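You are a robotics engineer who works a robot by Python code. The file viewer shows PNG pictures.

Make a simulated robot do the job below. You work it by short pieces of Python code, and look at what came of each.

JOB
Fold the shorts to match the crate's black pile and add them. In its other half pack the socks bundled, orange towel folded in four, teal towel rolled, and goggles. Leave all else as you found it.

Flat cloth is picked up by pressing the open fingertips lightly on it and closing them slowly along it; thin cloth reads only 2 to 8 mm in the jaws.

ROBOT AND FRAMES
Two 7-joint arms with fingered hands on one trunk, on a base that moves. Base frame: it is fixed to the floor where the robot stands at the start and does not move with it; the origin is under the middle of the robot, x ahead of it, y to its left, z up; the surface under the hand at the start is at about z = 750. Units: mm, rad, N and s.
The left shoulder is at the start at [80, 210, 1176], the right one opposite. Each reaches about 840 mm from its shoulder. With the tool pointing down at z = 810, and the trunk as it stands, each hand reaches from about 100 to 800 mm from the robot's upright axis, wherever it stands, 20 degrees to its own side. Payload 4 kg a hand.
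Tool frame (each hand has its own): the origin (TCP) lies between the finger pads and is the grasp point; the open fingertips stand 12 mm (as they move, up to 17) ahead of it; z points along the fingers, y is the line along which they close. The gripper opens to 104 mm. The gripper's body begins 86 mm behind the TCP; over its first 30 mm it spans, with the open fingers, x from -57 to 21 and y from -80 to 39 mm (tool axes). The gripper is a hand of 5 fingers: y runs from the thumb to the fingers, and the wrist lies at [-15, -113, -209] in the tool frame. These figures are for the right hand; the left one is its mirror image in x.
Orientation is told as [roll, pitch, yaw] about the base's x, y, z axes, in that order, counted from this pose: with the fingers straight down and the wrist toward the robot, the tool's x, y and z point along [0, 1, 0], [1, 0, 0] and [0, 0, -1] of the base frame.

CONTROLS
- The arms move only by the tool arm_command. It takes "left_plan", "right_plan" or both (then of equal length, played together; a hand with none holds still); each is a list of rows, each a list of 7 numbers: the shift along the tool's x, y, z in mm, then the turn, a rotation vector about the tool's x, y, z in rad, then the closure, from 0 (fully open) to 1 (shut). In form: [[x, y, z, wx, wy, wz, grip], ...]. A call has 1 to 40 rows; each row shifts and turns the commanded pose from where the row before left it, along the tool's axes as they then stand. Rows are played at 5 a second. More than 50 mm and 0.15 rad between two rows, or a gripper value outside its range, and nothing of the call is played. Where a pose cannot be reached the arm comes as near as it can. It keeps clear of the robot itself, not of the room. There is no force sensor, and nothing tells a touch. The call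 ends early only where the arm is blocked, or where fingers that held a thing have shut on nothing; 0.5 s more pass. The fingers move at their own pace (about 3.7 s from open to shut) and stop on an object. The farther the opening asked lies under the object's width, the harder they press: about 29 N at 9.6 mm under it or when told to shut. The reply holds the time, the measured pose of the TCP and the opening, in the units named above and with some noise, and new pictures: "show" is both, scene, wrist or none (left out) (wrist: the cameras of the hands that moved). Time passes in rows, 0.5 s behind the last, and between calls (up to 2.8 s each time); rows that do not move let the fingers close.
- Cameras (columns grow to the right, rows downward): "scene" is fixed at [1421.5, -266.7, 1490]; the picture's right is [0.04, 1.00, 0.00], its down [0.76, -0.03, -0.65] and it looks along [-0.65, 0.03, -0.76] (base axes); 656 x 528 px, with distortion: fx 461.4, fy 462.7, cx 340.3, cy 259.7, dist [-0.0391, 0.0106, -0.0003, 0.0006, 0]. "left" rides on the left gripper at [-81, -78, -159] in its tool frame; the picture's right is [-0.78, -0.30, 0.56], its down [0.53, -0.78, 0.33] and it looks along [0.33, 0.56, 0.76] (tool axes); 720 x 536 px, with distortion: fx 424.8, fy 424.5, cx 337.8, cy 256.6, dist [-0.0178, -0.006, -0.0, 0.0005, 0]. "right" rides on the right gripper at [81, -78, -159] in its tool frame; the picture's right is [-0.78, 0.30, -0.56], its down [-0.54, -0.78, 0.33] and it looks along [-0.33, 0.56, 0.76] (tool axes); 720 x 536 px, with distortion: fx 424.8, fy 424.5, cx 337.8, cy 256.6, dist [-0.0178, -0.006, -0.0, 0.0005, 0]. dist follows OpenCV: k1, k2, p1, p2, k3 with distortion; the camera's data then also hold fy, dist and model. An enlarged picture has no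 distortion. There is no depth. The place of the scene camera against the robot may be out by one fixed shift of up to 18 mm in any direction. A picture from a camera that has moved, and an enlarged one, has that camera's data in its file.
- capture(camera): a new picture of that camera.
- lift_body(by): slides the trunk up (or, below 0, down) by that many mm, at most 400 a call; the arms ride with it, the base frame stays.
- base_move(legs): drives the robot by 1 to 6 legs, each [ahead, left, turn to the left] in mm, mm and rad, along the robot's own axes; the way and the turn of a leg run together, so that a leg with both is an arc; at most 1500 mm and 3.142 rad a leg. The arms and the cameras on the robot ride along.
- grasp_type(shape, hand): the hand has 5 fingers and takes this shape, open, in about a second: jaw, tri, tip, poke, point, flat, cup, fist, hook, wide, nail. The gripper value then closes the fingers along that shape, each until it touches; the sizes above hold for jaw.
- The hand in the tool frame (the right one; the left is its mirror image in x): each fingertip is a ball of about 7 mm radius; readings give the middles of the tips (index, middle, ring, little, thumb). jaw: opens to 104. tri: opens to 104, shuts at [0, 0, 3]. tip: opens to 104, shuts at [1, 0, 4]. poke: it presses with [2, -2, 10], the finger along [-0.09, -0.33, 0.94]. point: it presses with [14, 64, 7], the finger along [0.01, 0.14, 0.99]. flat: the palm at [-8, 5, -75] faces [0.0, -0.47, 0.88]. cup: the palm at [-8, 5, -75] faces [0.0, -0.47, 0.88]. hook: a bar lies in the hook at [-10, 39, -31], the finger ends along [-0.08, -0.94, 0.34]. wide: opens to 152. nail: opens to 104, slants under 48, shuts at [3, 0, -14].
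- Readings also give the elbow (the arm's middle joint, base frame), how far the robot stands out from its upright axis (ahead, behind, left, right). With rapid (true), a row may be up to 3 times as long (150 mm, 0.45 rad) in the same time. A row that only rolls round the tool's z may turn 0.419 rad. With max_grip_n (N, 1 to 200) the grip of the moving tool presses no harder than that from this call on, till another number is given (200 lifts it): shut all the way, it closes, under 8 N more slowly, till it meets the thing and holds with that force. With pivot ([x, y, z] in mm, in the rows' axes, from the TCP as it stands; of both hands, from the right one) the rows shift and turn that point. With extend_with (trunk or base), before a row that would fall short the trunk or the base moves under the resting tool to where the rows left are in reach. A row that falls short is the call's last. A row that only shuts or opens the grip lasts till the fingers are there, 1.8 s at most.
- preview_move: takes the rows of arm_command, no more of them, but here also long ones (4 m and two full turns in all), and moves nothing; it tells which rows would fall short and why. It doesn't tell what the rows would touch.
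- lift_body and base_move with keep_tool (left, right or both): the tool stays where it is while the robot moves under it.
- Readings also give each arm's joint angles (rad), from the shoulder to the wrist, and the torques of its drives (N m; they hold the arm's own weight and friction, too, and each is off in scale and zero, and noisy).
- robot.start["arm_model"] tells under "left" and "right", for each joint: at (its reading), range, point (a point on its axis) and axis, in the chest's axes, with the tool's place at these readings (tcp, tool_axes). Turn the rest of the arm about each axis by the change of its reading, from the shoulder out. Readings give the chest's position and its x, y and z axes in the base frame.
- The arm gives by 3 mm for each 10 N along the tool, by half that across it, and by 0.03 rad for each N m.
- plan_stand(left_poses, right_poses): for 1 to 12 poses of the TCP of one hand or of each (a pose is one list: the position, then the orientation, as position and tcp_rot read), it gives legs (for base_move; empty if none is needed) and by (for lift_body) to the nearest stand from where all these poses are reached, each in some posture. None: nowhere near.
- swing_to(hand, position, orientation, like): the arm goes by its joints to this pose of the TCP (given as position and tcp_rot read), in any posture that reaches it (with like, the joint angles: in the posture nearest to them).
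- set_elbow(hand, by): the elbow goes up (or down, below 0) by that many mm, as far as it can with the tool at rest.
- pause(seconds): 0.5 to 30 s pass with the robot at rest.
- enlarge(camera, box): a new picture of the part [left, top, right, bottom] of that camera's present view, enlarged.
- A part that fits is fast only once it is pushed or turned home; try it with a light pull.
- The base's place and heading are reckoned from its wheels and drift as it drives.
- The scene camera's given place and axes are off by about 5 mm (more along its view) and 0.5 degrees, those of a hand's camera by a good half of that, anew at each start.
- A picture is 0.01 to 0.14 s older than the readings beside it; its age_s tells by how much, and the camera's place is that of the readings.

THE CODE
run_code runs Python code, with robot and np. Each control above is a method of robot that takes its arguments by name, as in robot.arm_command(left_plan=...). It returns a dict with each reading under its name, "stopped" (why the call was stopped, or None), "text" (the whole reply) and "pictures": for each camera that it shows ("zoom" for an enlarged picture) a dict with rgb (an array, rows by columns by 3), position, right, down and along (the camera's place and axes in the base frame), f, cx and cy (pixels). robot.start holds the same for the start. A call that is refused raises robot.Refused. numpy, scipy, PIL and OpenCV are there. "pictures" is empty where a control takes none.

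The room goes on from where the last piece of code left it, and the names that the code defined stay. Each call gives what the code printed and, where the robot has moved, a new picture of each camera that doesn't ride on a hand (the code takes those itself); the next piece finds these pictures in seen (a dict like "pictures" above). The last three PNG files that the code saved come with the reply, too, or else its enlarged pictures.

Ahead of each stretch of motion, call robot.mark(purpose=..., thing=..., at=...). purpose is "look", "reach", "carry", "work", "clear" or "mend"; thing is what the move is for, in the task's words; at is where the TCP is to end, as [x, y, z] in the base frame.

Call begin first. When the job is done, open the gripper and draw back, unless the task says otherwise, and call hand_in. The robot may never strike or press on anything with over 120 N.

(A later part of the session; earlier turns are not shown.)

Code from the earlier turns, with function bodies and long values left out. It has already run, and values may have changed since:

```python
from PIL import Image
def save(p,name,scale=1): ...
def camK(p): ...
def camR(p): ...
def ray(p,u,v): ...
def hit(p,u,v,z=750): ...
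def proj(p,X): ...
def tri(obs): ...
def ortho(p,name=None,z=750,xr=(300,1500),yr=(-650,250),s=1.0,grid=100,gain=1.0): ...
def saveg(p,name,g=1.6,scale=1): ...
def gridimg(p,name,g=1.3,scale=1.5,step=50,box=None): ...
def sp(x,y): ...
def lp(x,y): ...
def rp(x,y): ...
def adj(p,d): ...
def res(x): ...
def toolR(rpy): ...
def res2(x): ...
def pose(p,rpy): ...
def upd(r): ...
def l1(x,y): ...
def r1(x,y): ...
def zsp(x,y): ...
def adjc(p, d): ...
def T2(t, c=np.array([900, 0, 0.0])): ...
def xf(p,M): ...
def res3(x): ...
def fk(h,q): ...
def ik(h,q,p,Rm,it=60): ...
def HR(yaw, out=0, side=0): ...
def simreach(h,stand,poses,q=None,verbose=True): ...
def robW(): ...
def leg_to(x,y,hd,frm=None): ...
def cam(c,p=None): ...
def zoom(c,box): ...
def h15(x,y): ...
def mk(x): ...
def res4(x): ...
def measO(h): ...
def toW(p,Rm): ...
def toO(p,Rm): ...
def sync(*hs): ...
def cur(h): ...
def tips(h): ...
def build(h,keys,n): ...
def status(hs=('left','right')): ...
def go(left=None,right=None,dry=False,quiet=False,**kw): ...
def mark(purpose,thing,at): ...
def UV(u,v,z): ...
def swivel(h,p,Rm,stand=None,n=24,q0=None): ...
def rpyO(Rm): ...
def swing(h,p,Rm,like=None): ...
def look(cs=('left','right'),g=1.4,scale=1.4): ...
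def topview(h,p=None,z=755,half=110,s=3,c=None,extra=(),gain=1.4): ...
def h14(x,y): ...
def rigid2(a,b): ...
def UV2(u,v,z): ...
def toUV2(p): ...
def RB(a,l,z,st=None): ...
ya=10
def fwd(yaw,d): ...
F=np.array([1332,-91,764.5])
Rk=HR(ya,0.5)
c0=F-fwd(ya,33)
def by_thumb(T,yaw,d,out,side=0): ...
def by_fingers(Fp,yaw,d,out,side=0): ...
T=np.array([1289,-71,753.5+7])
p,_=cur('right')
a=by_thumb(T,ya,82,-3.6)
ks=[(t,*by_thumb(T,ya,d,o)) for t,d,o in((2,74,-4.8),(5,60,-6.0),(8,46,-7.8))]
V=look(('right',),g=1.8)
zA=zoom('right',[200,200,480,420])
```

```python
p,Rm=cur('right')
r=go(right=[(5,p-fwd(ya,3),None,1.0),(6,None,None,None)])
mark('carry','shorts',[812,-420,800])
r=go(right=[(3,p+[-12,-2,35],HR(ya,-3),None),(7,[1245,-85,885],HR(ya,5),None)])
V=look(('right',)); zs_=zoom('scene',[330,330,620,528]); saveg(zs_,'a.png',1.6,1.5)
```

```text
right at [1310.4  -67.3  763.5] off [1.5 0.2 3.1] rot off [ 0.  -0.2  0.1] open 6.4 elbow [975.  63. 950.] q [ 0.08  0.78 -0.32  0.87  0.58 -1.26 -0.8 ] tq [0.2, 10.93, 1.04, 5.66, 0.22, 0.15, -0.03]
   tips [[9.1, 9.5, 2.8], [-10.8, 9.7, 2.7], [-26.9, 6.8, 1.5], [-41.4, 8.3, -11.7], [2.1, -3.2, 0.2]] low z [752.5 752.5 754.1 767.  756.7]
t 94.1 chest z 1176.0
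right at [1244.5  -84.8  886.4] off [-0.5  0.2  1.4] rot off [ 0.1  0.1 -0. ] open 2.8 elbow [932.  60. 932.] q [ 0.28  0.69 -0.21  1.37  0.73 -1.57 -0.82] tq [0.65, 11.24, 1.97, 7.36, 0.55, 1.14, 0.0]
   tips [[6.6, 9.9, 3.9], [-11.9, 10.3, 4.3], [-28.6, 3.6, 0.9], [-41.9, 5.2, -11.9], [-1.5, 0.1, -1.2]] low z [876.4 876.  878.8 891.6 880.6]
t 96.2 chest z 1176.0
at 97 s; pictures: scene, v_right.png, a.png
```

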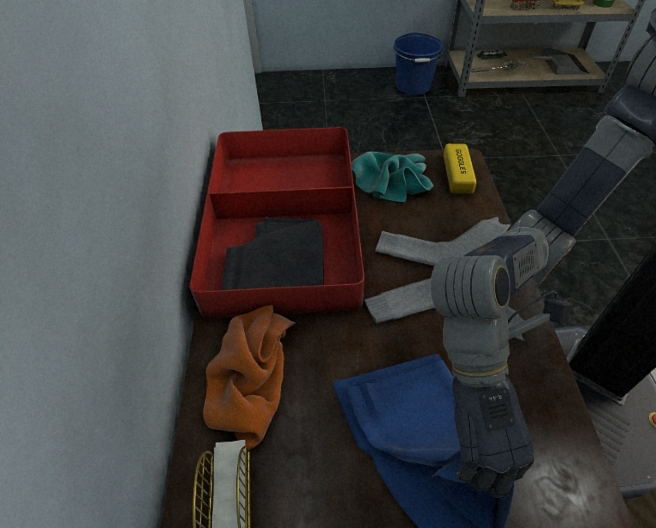

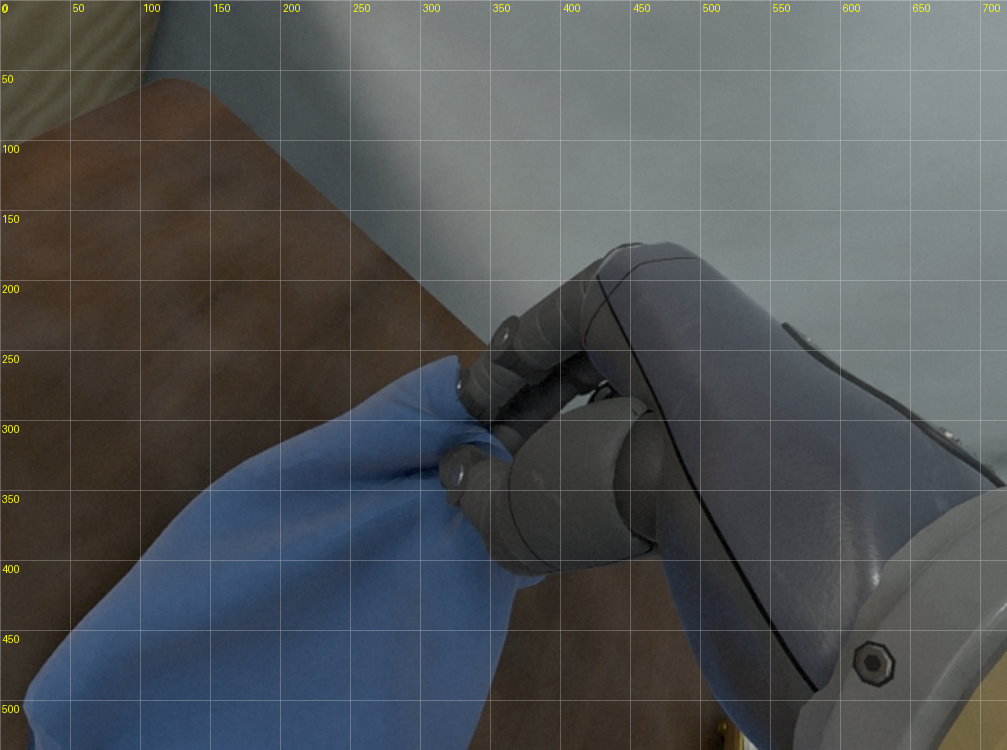

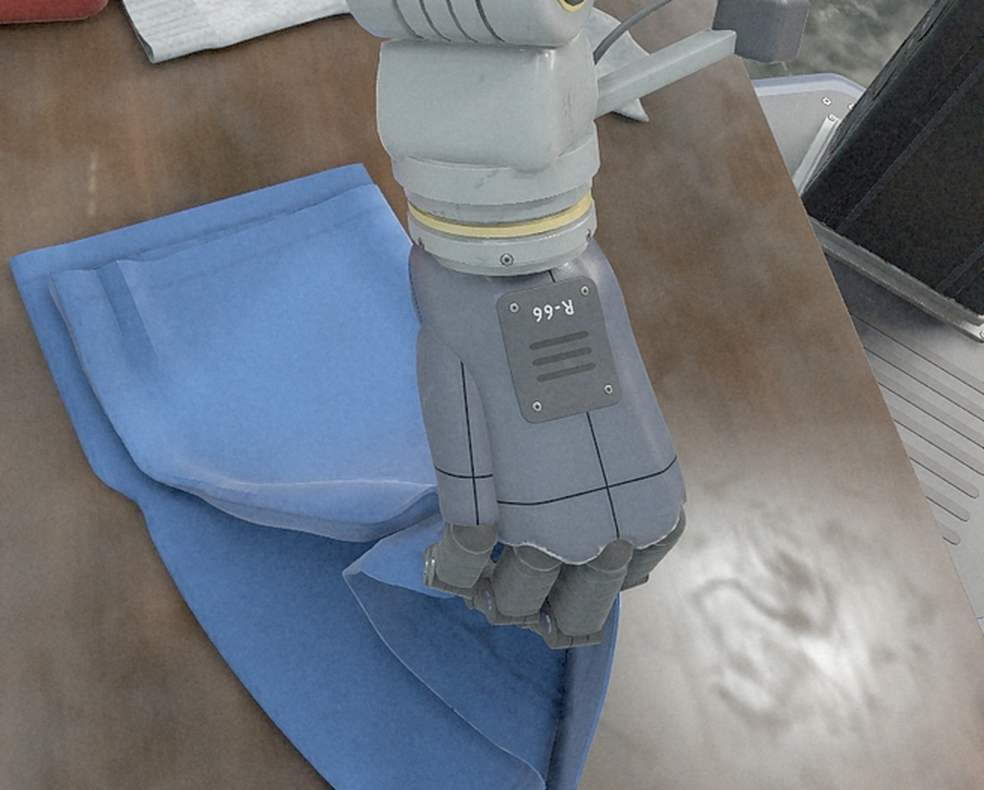

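```python
mark('mend','shorts',[1340,-64,770])
T=np.array([1303,-69,756+7.])
ks=[(4,[1305,-76,818],HR(ya,0),None),(7,[1317,-71,780],None,None),(9,[1312,-67,767],HR(ya,2),None)]
ks+=[(t,*by_thumb(T-[0,0,1],ya,d,o)) for t,d,o in((13,32,3),(24,92,3))]
r=go(right=ks)
p,_=cur('right')
r=go(right=[(2,p+[0,0,20],None,None),(6,[1305,-150,830],HR(ya,3),.5)],quiet=True)
V=look(('right',),g=1.8); ortho(V['right'],'a.png',z=758,xr=(1200,1400),yr=(-200,50),s=3.6,gain=1.8,grid=20)
zs_=zoom('scene',[320,330,610,528]); saveg(zs_,'b.png',1.6,1.5)
```

```text
right at [1347.8  -60.5  767.9] off [-0.3  0.5  0.5] rot off [-0.2  0.   0.1] open 76.9 elbow [978.  71. 946.] q [ 0.05  0.76 -0.25  0.85  0.7  -1.11 -0.9 ] tq [0.36, 12.28, 1.61, 8.75, 0.47, 0.89, 0.0]
   tips [[6.1, 46.1, 3.7], [-11.7, 46.6, 4.4], [-27.6, 46.3, 1.1], [-42.2, 47.2, -13.4], [-0.7, -48.4, 1.7]] low z [759.5 758.9 762.2 776.8 756.7]
t 102.4 chest z 1176.0
at 105 s; pictures: scene, v_right.png, a.png, b.png
```

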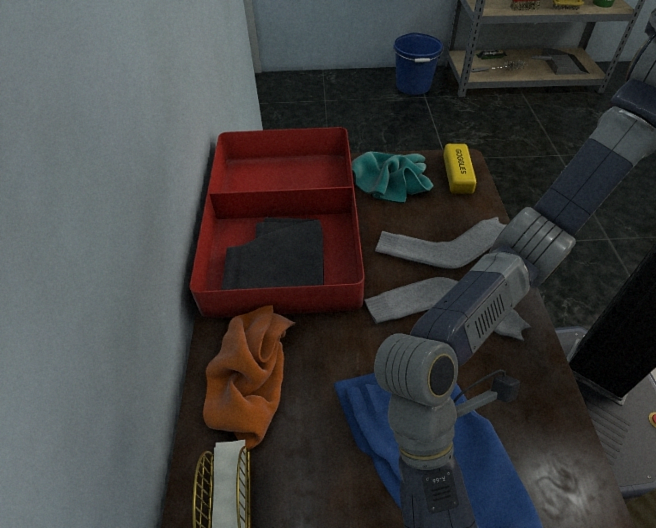

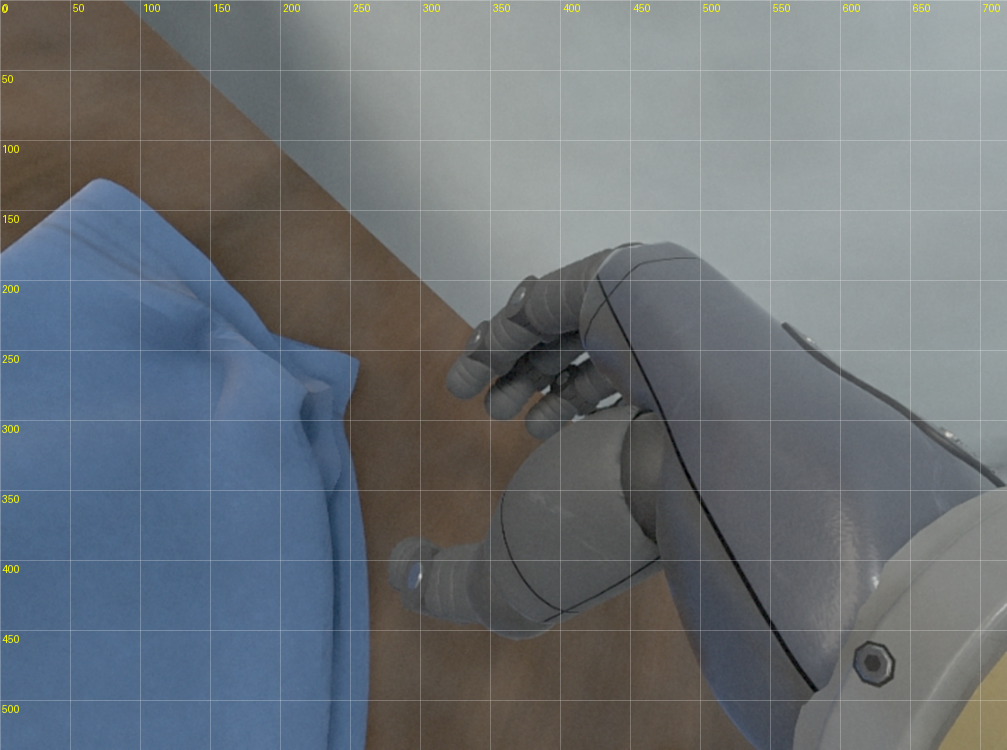

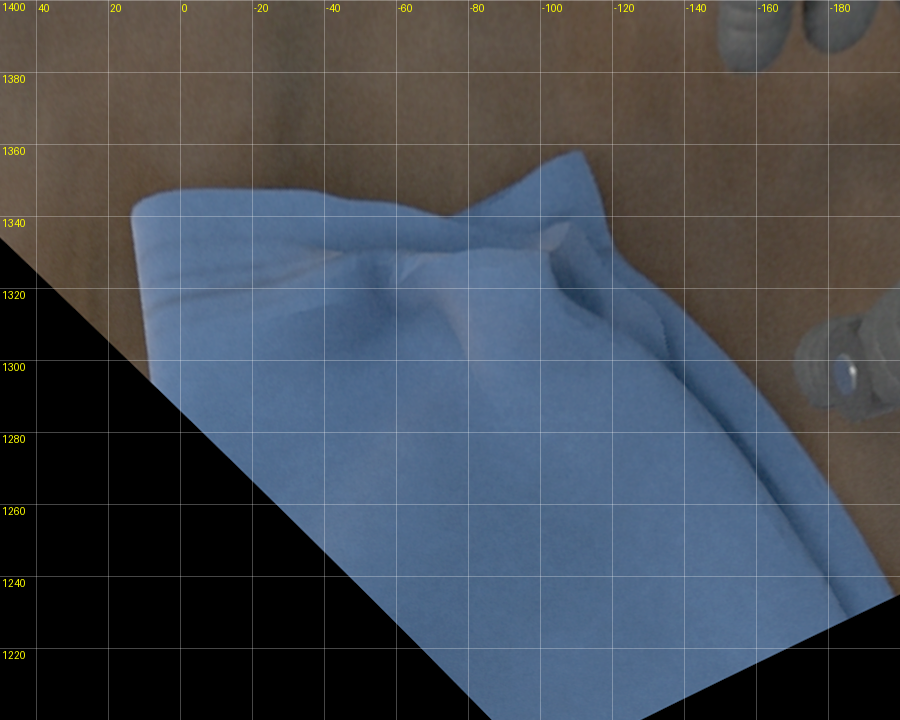

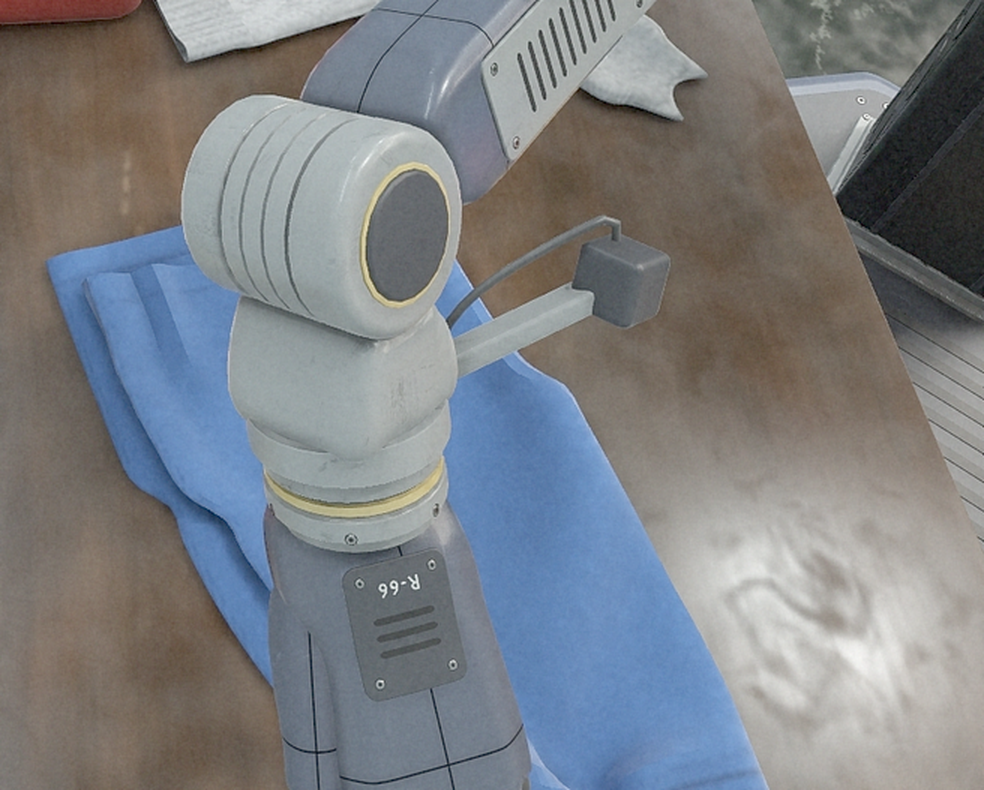

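```python
T=np.array([1268,-82,752+7.]); y5=5
a=by_thumb(T,y5,34,0)
mark('mend','shorts',T+[55,5,0])
r=go(right=[(5,a[0]+[0,-4,26],a[1],a[2]),(9,a[0],None,None)])
r=go(right=[(16,*by_thumb(T,y5,112,0))])
V=look(('right',),g=1.8); Image.fromarray(topview('right',V['right'],z=757)).save('a.png')
```

```text
right at [1285.2  -80.5  767.3] off [ 0.3 -0.   5.3] rot off [ 0.  -0.4  0. ] open 18.1 elbow [941.  81. 923.] q [ 0.17  0.64 -0.24  1.06  0.62 -1.22 -0.84] tq [0.26, 8.44, 0.07, 4.07, -0.21, 0.14, -0.02]
   tips [[6.1, 15.0, 3.8], [-11.2, 15.6, 4.1], [-28.1, 16.9, 0.9], [-41.6, 18.7, -12.4], [0.5, -14.8, 2.2]] low z [756.6 756.3 759.5 772.8 758. ]
t 107.8 chest z 1176.1
right at [1322.5  -76.7  763.4] off [-1.3  0.4  1.4] rot off [0.1 0.2 0.2] open 92.8 elbow [967.  72. 939.] q [ 0.09  0.73 -0.25  0.91  0.62 -1.15 -0.81] tq [0.45, 11.08, 1.19, 8.04, 0.41, 0.67, 0.02]
   tips [[5.9, 55.7, 4.1], [-11.0, 55.7, 4.2], [-27.7, 57.4, 0.3], [-43.6, 55.2, -17.9], [-0.4, -61.1, -0.2]] low z [752.1 752.  755.9 774.  756.8]
t 111.6 chest z 1176.0
at 112 s; pictures: scene, v_right.png, a.png
```

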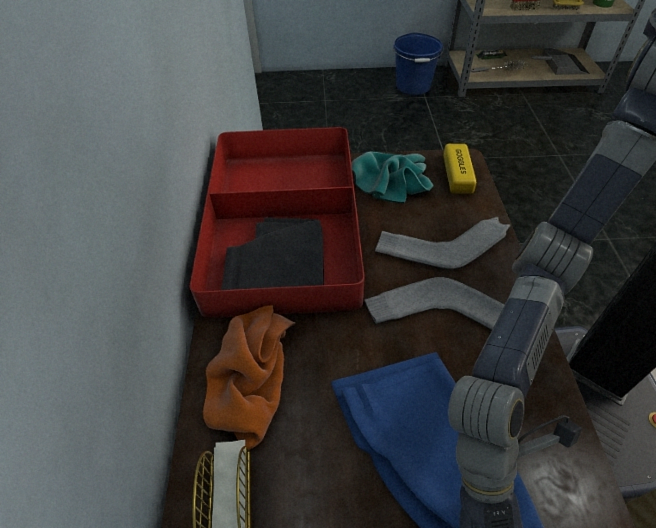

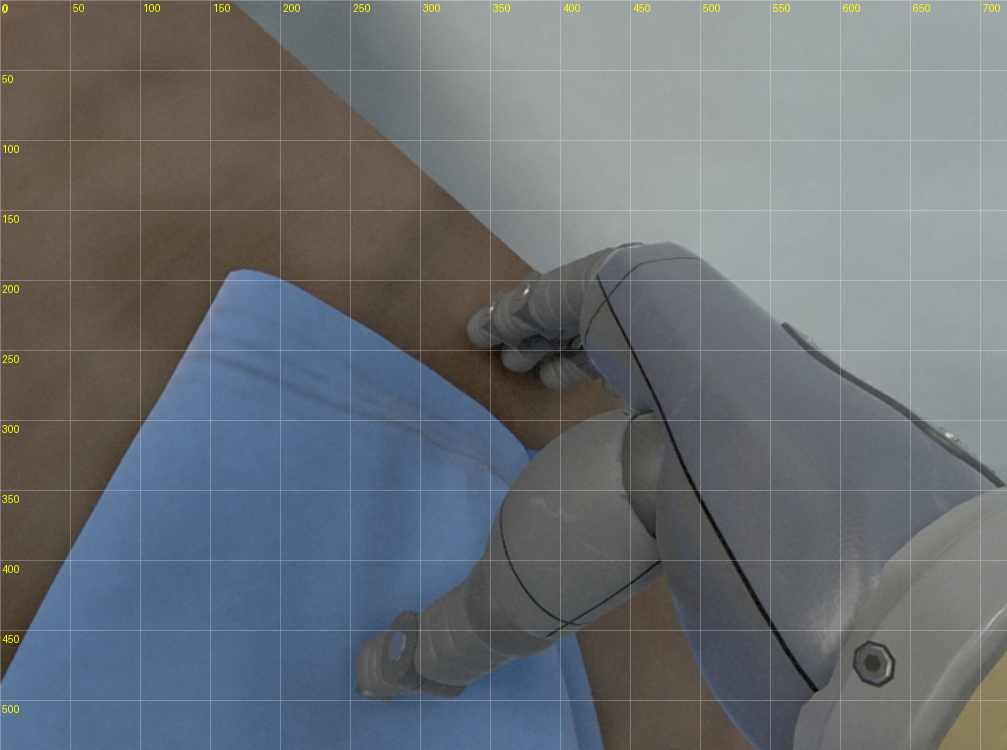

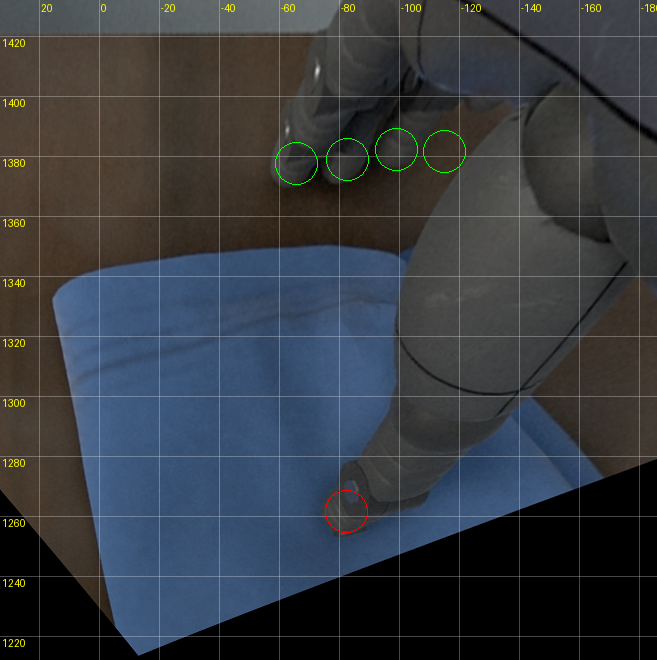

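```python
zs_=zoom('scene',[320,330,610,528]); ortho(zs_,'a.png',z=756,xr=(1000,1320),yr=(-300,50),s=2.6,gain=1.6,grid=50)
```

```text
at 114 s; pictures: a.png
```

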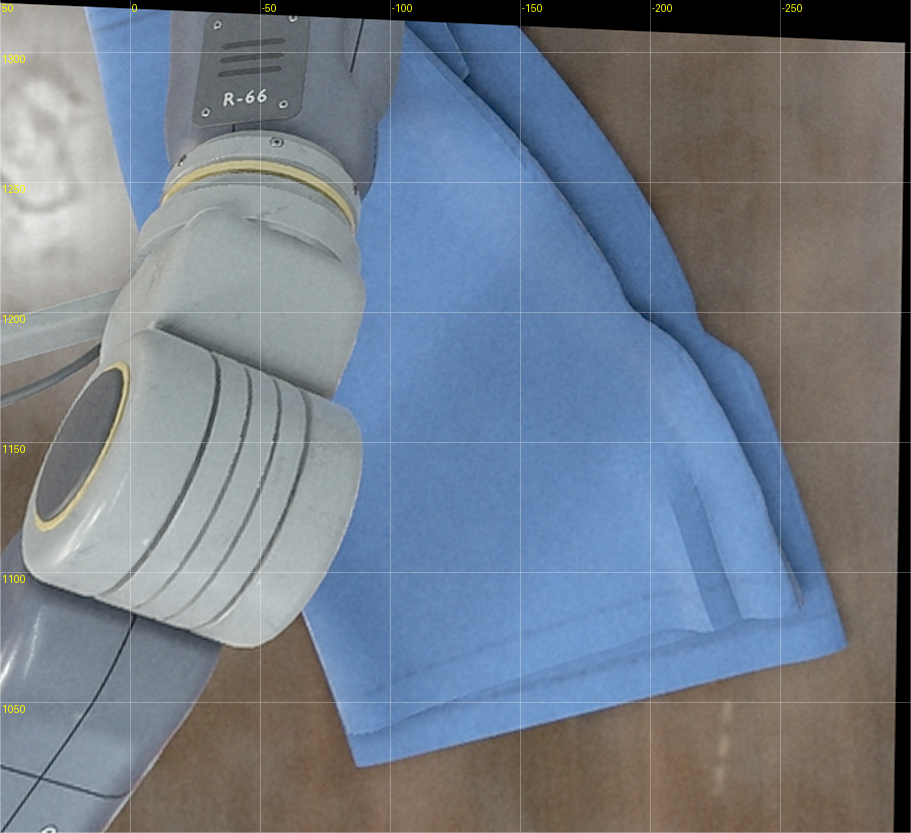

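```python
yb=13.5; Gf=np.array([1177,-120,759.5]); Rk=HR(yb,0.7)
p,_=cur('right')
mark('reach','shorts',Gf)
r=go(right=[(2,p+[-4,0,25],None,0.0),(7,Gf+[0,0,26],Rk,0.0),(11,Gf,None,None)])
mark('work','shorts',Gf)
r=go(right=[(12,Gf,None,0.6)])
V=look(('right',),g=1.6); zs_=zoom('scene',[320,330,610,528]); saveg(zs_,'a.png',1.6,1.5)
```

```text
right at [1176.1 -119.8  763.3] off [-0.9  0.2  3.8] rot off [-0.1 -0.4  0.2] open 101.1 elbow [895.  79. 911.] q [ 0.44  0.55 -0.23  1.17  0.74 -1.45 -1.2 ] tq [0.2, 8.53, 0.72, 4.58, 0.0, 0.47, -0.07]
   tips [[6.0, 57.9, 2.5], [-11.1, 60.1, 5.1], [-28.4, 59.2, -0.1], [-43.4, 57.3, -19.1], [0.1, -59.7, 0.7]] low z [754.9 752.4 757.6 776.6 754.5]
t 116.6 chest z 1175.9
right at [1176.8 -120.4  764.9] off [-0.2 -0.4  5.4] rot off [-0.2 -0.3  0.1] open 45.1 elbow [895.  78. 911.] q [ 0.44  0.56 -0.23  1.17  0.74 -1.46 -1.19] tq [0.41, 6.85, 0.33, 3.81, -0.17, 0.07, -0.04]
   tips [[5.4, 29.1, 4.2], [-10.8, 29.0, 3.9], [-26.9, 28.2, 0.9], [-41.9, 29.9, -11.8], [0.3, -32.0, 2.9]] low z [754.1 754.5 757.6 770.4 754.5]
t 122.5 chest z 1175.8
at 123 s; pictures: scene, v_right.png, a.png
```

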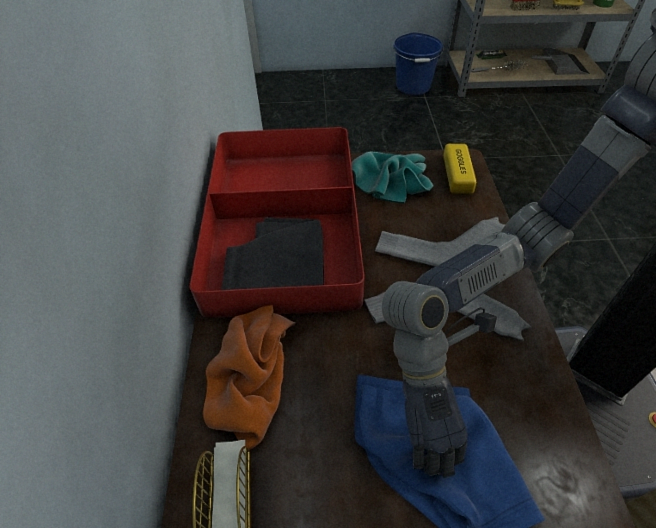

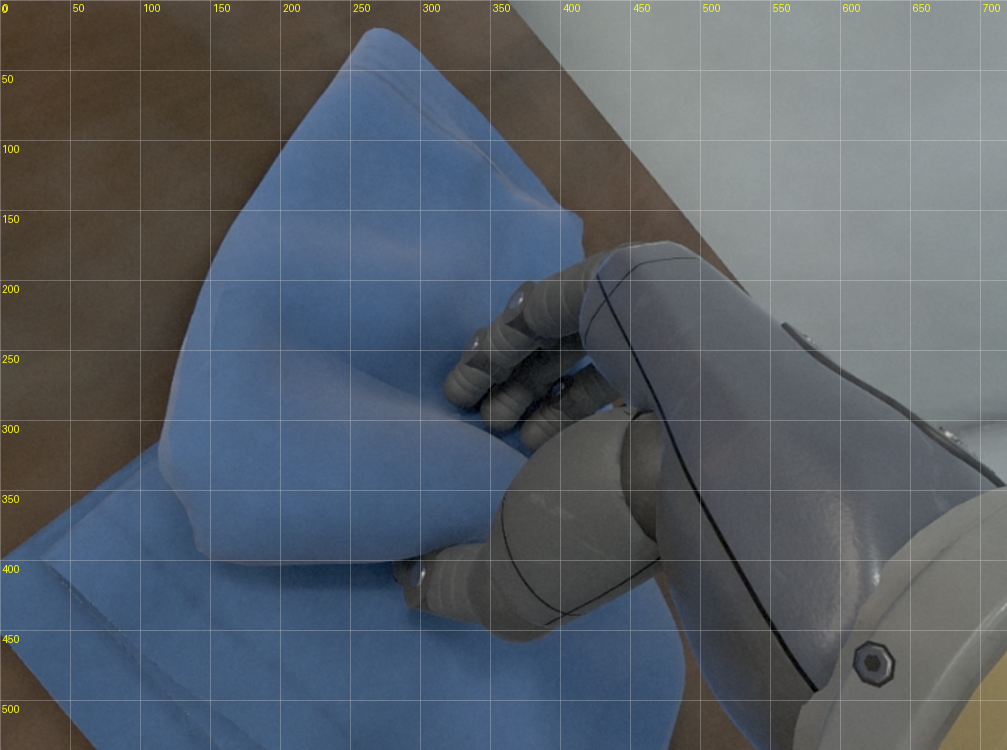

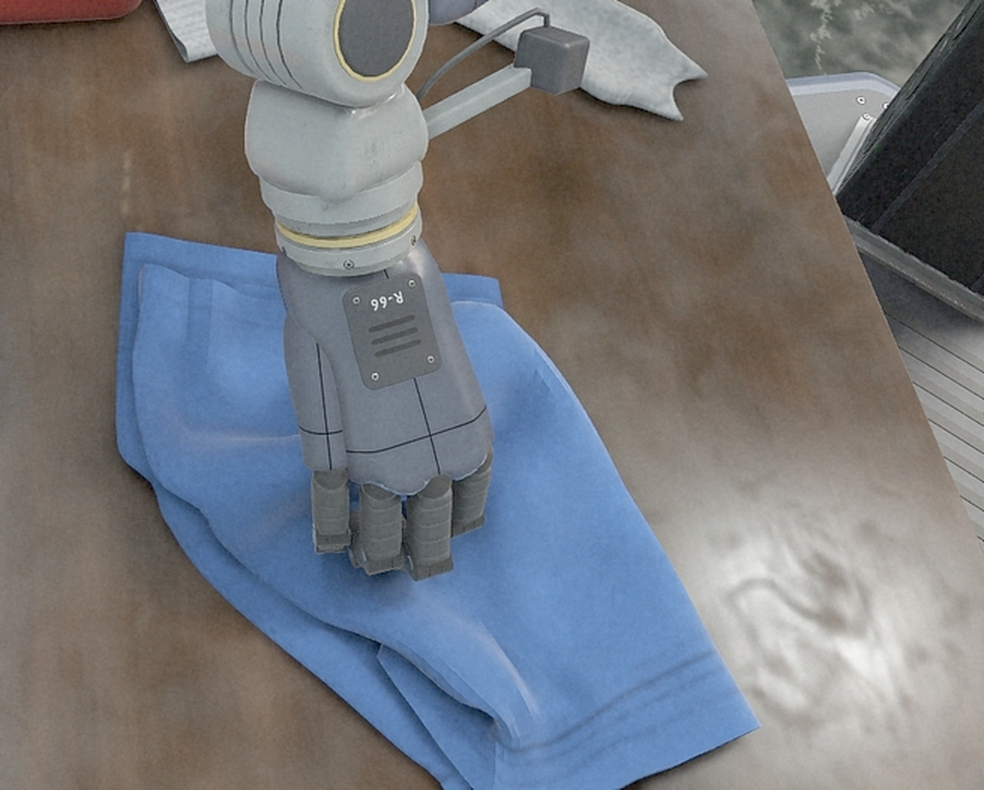

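```python
r=go(right=[(8,Gf+[0,0,1],None,1.0),(10,None,None,None)])
mark('carry','shorts',[800,-330,800])
r=go(right=[(2,Gf+[0,0,18],None,None),(7,Gf+[0,0,95],HR(yb,0),None)])
V=look(('right',),g=1.6); zs_=zoom('scene',[320,330,610,528]); saveg(zs_,'a.png',1.6,1.5)
```

```text
right at [1176.8 -119.7  764.4] off [-0.2  0.3  3.9] rot off [-0.1 -0.4  0.2] open 12.0 elbow [895.  79. 911.] q [ 0.44  0.56 -0.23  1.17  0.74 -1.46 -1.2 ] tq [0.56, 8.03, 0.39, 4.81, -0.08, 0.1, -0.06]
   tips [[3.8, 15.3, 4.0], [-12.8, 14.2, 3.5], [-27.9, 11.1, 1.4], [-43.1, 11.3, -12.7], [1.9, -3.9, 0.1]] low z [753.7 754.2 756.3 770.5 757.2]
t 128.4 chest z 1175.8
right at [1176.1 -120.   855. ] off [-0.9 -0.   0.5] rot off [ 0.2 -0.3  0.2] open 10.9 elbow [907.  54. 928.] q [ 0.44  0.66 -0.22  1.33  0.74 -1.67 -1.02] tq [0.26, 11.48, 1.98, 7.41, 0.64, 0.83, -0.01]
   tips [[5.6, 13.8, 4.2], [-10.8, 13.5, 2.8], [-28.4, 9.7, 0.5], [-42.5, 9.5, -11.9], [2.4, -5.2, -0.2]] low z [843.9 845.2 847.5 859.9 848.2]
t 130.4 chest z 1175.8
at 131 s; pictures: scene, v_right.png, a.png
```

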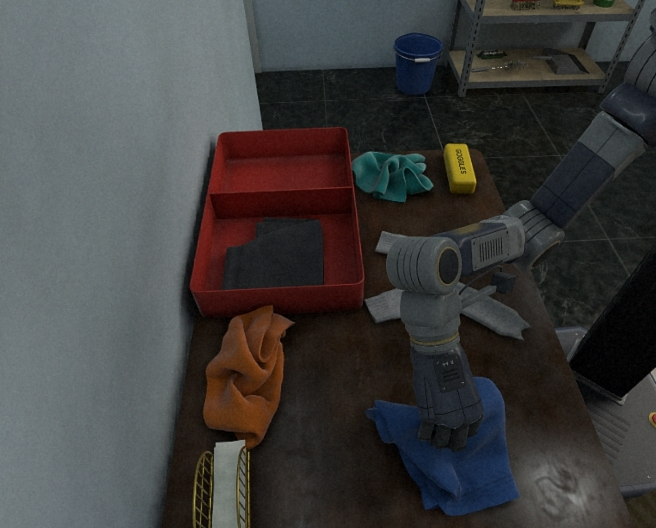

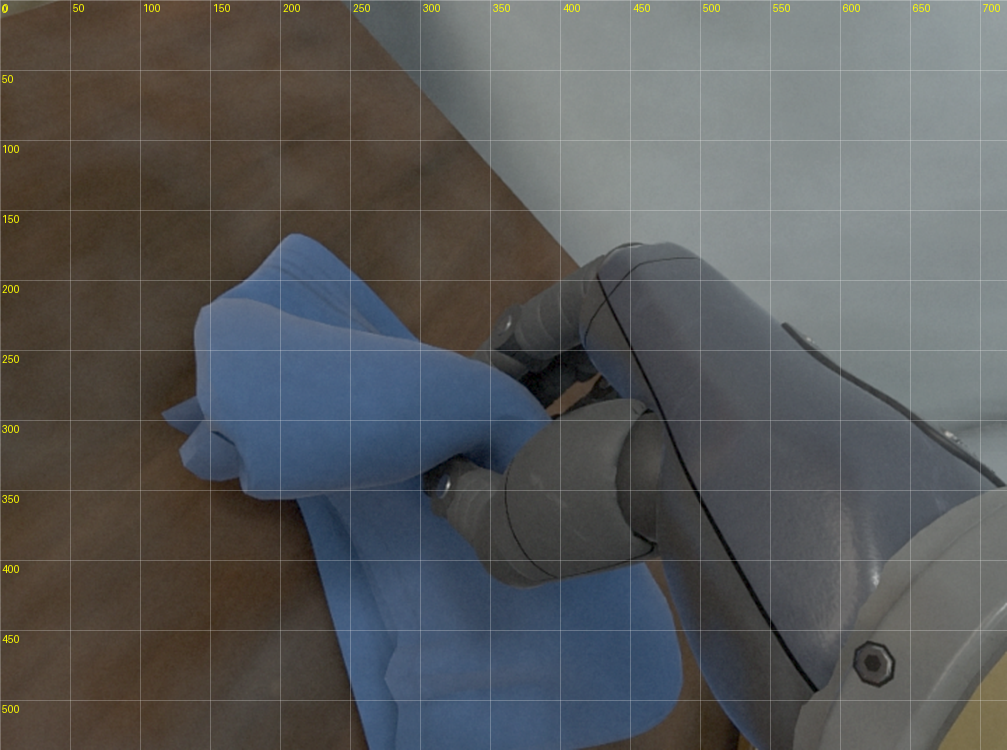

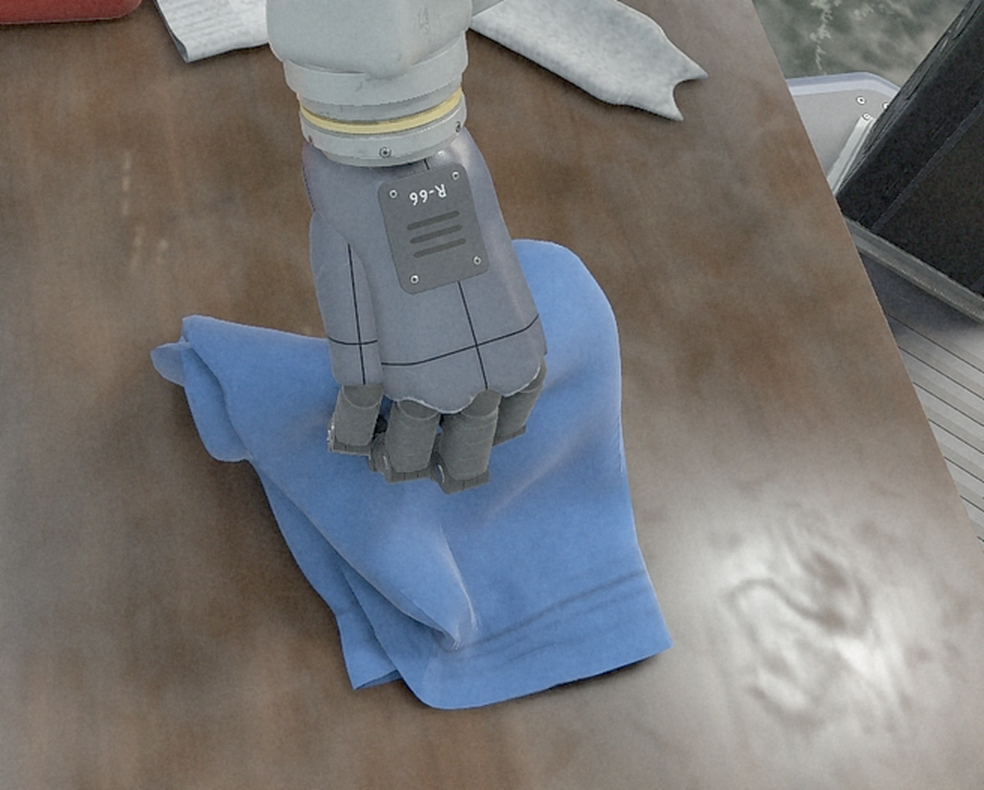

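```python
r=go(right=[(7,[1150,-140,945],HR(yb-10,5),None)])
V=look(('right',),g=1.6); zs_=zoom('scene',[330,290,560,475]); saveg(zs_,'a.png',1.6,1.5)
Vl=cam('left')
```

```text
right at [1148.5 -140.1  945.3] off [-1.5 -0.1  0.3] rot off [ 0.1  0.1 -0. ] open 10.9 elbow [907.  32. 943.] q [ 0.49  0.75 -0.13  1.5   0.78 -1.81 -0.81] tq [0.05, 11.29, 1.52, 6.4, 0.56, 1.09, 0.01]
   tips [[5.6, 13.8, 4.2], [-10.8, 13.5, 2.8], [-28.4, 9.7, 0.5], [-42.5, 9.5, -11.9], [2.1, -4.9, 0.0]] low z [935.3 936.6 938.6 950.9 937.9]
t 135.3 chest z 1175.8
at 137 s; pictures: scene, v_right.png, a.png
```

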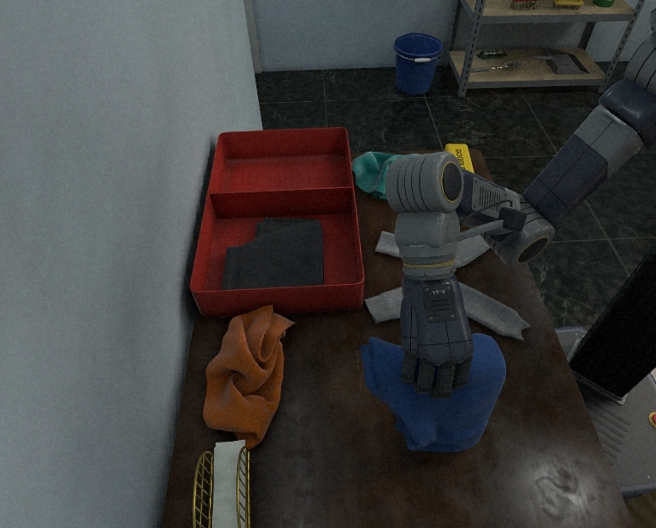

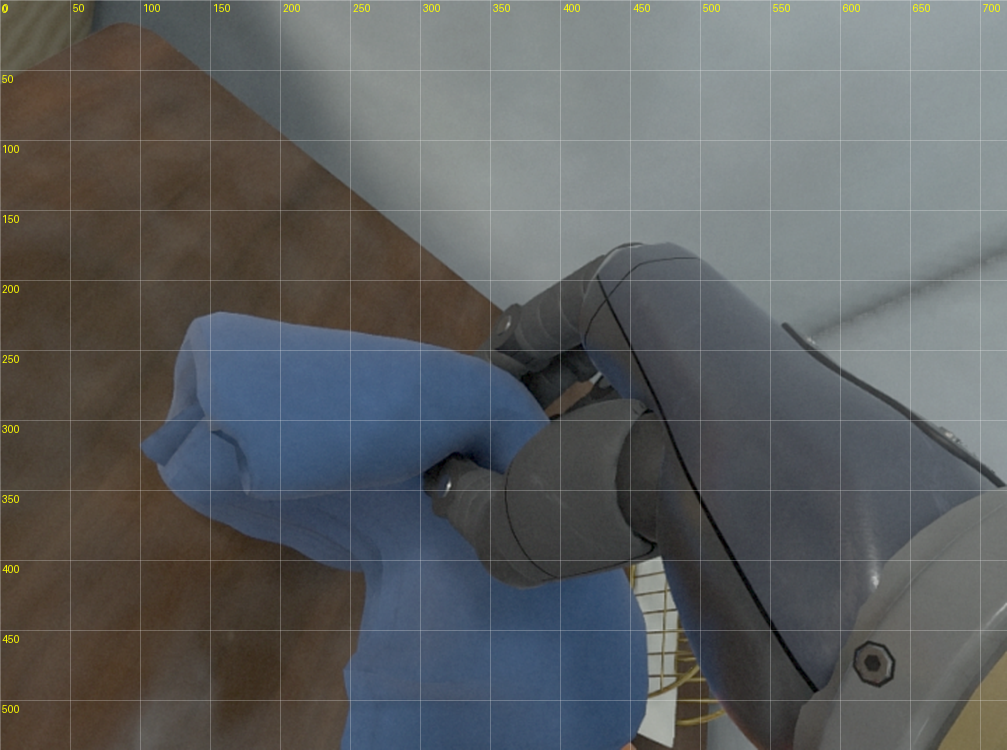

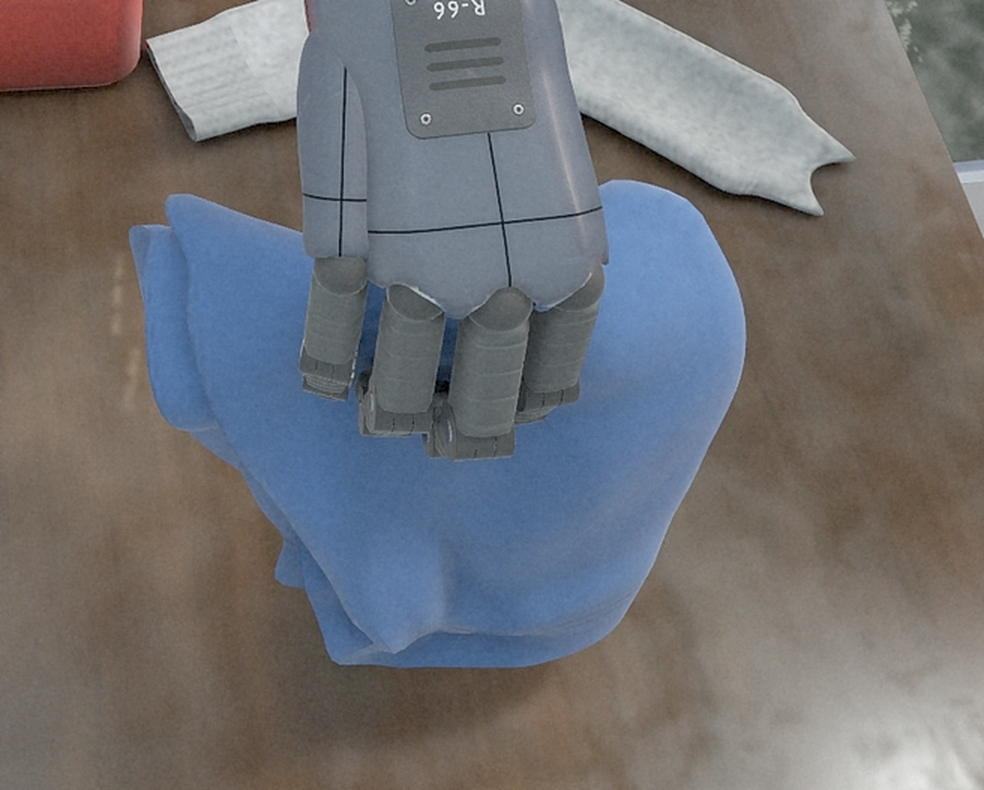

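```python
mark('work','shorts',[1140,-70,785])
ks=[(12,[1140,-300,925],HR(-88,10),None),(15,[1140,-275,880],HR(-88,15),None),(20,[1140,-190,812],HR(-88,30),None),(26,[1140,-70,788],HR(-88,42),None)]
go(right=ks,dry=True)
r=go(right=ks)
V=look(('right',),g=1.6); zs_=zoom('scene',[320,330,560,523]); saveg(zs_,'a.png',1.6,1.5)
```

```text
right max step 29.0 rot 0.133
every row is in reach
right fingertips at the last pose, as now bent (base frame): [[1172.0, -69.0, 794.0], [1155.0, -69.0, 795.0], [1138.0, -65.0, 795.0], [1122.0, -58.0, 804.0], [1167.0, -53.0, 785.0]]
right model: max err 0.0 lowest elbow [844. 204. 876.] last elbow [824. 219. 876.] q [-0.04 -0.01 -0.48  1.48 -1.4  -1.3   1.62]
right at [1138.8  -70.1  788.3] off [-1.2 -0.1  0.3] rot off [ 0.  -0.1 -0.1] open 9.7 elbow [821. 219. 876.] q [-0.07 -0.02 -0.45  1.49 -1.4  -1.31  1.62] tq [0.42, 5.15, 0.19, 8.96, -0.91, -0.02, -0.01]
   tips [[3.1, 15.3, 3.7], [-12.2, 14.9, 4.1], [-27.8, 10.1, 1.3], [-42.5, 9.5, -11.9], [-1.6, -4.0, -0.3]] low z [788.8 788.2 787.1 796.4 778.8]
t 143.3 chest z 1175.8
at 144 s; pictures: scene, v_right.png, a.png
```

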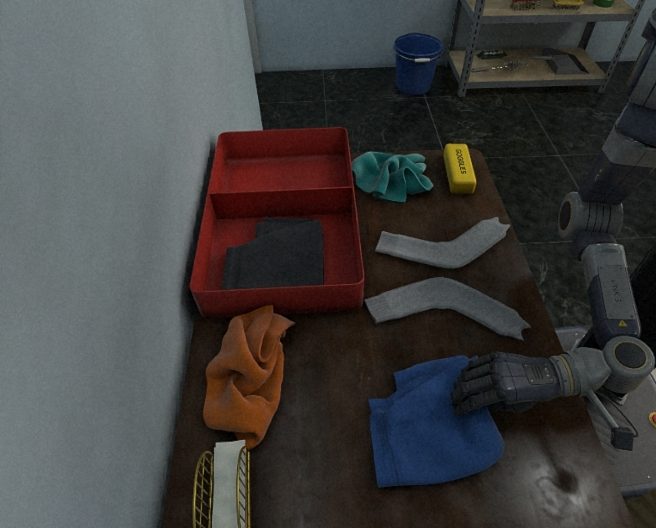

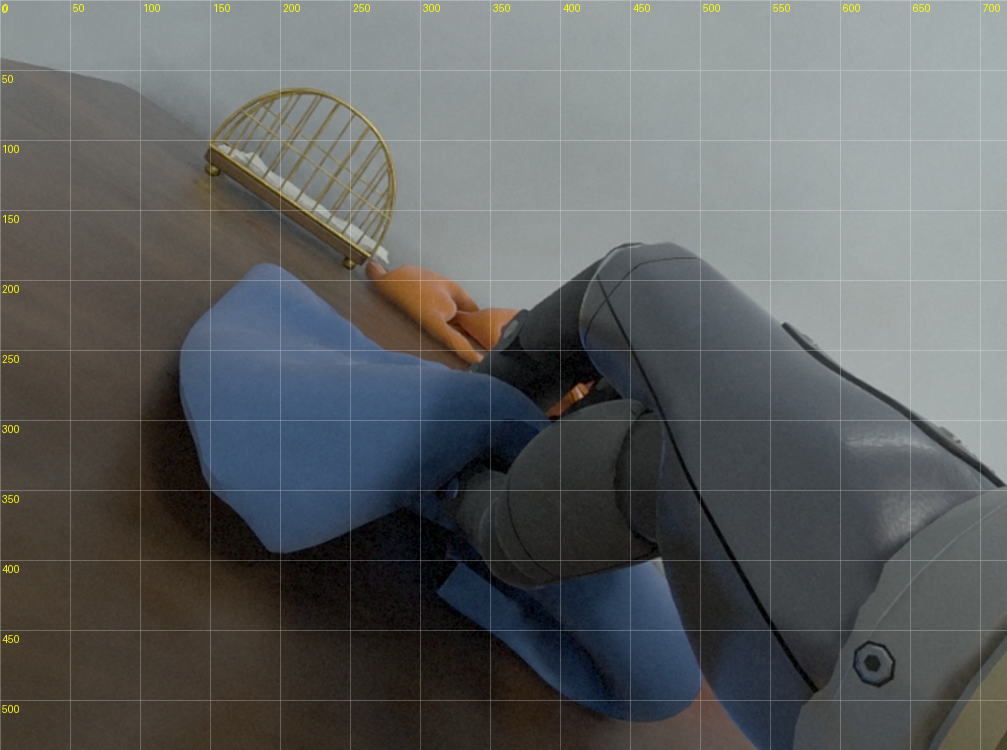

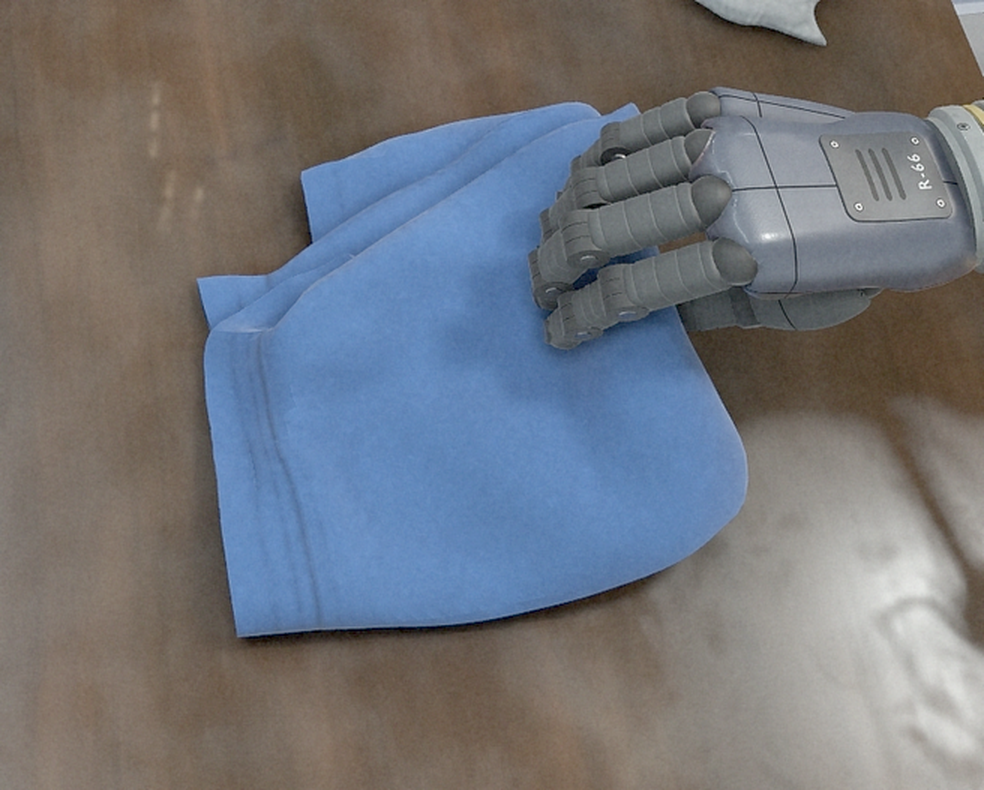

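```python
zA=zoom('right',[260,350,540,536]); gridimg(zA,'a.png',g=2.2,scale=1.4)
zB=zoom('scene',[385,335,485,415]); gridimg(zB,'b.png',g=1.8,scale=1.5)
gridimg(cam('left'),'c.png',g=1.5,scale=1.4)
```

```text
at 147 s; pictures: a.png, b.png, c.png
```

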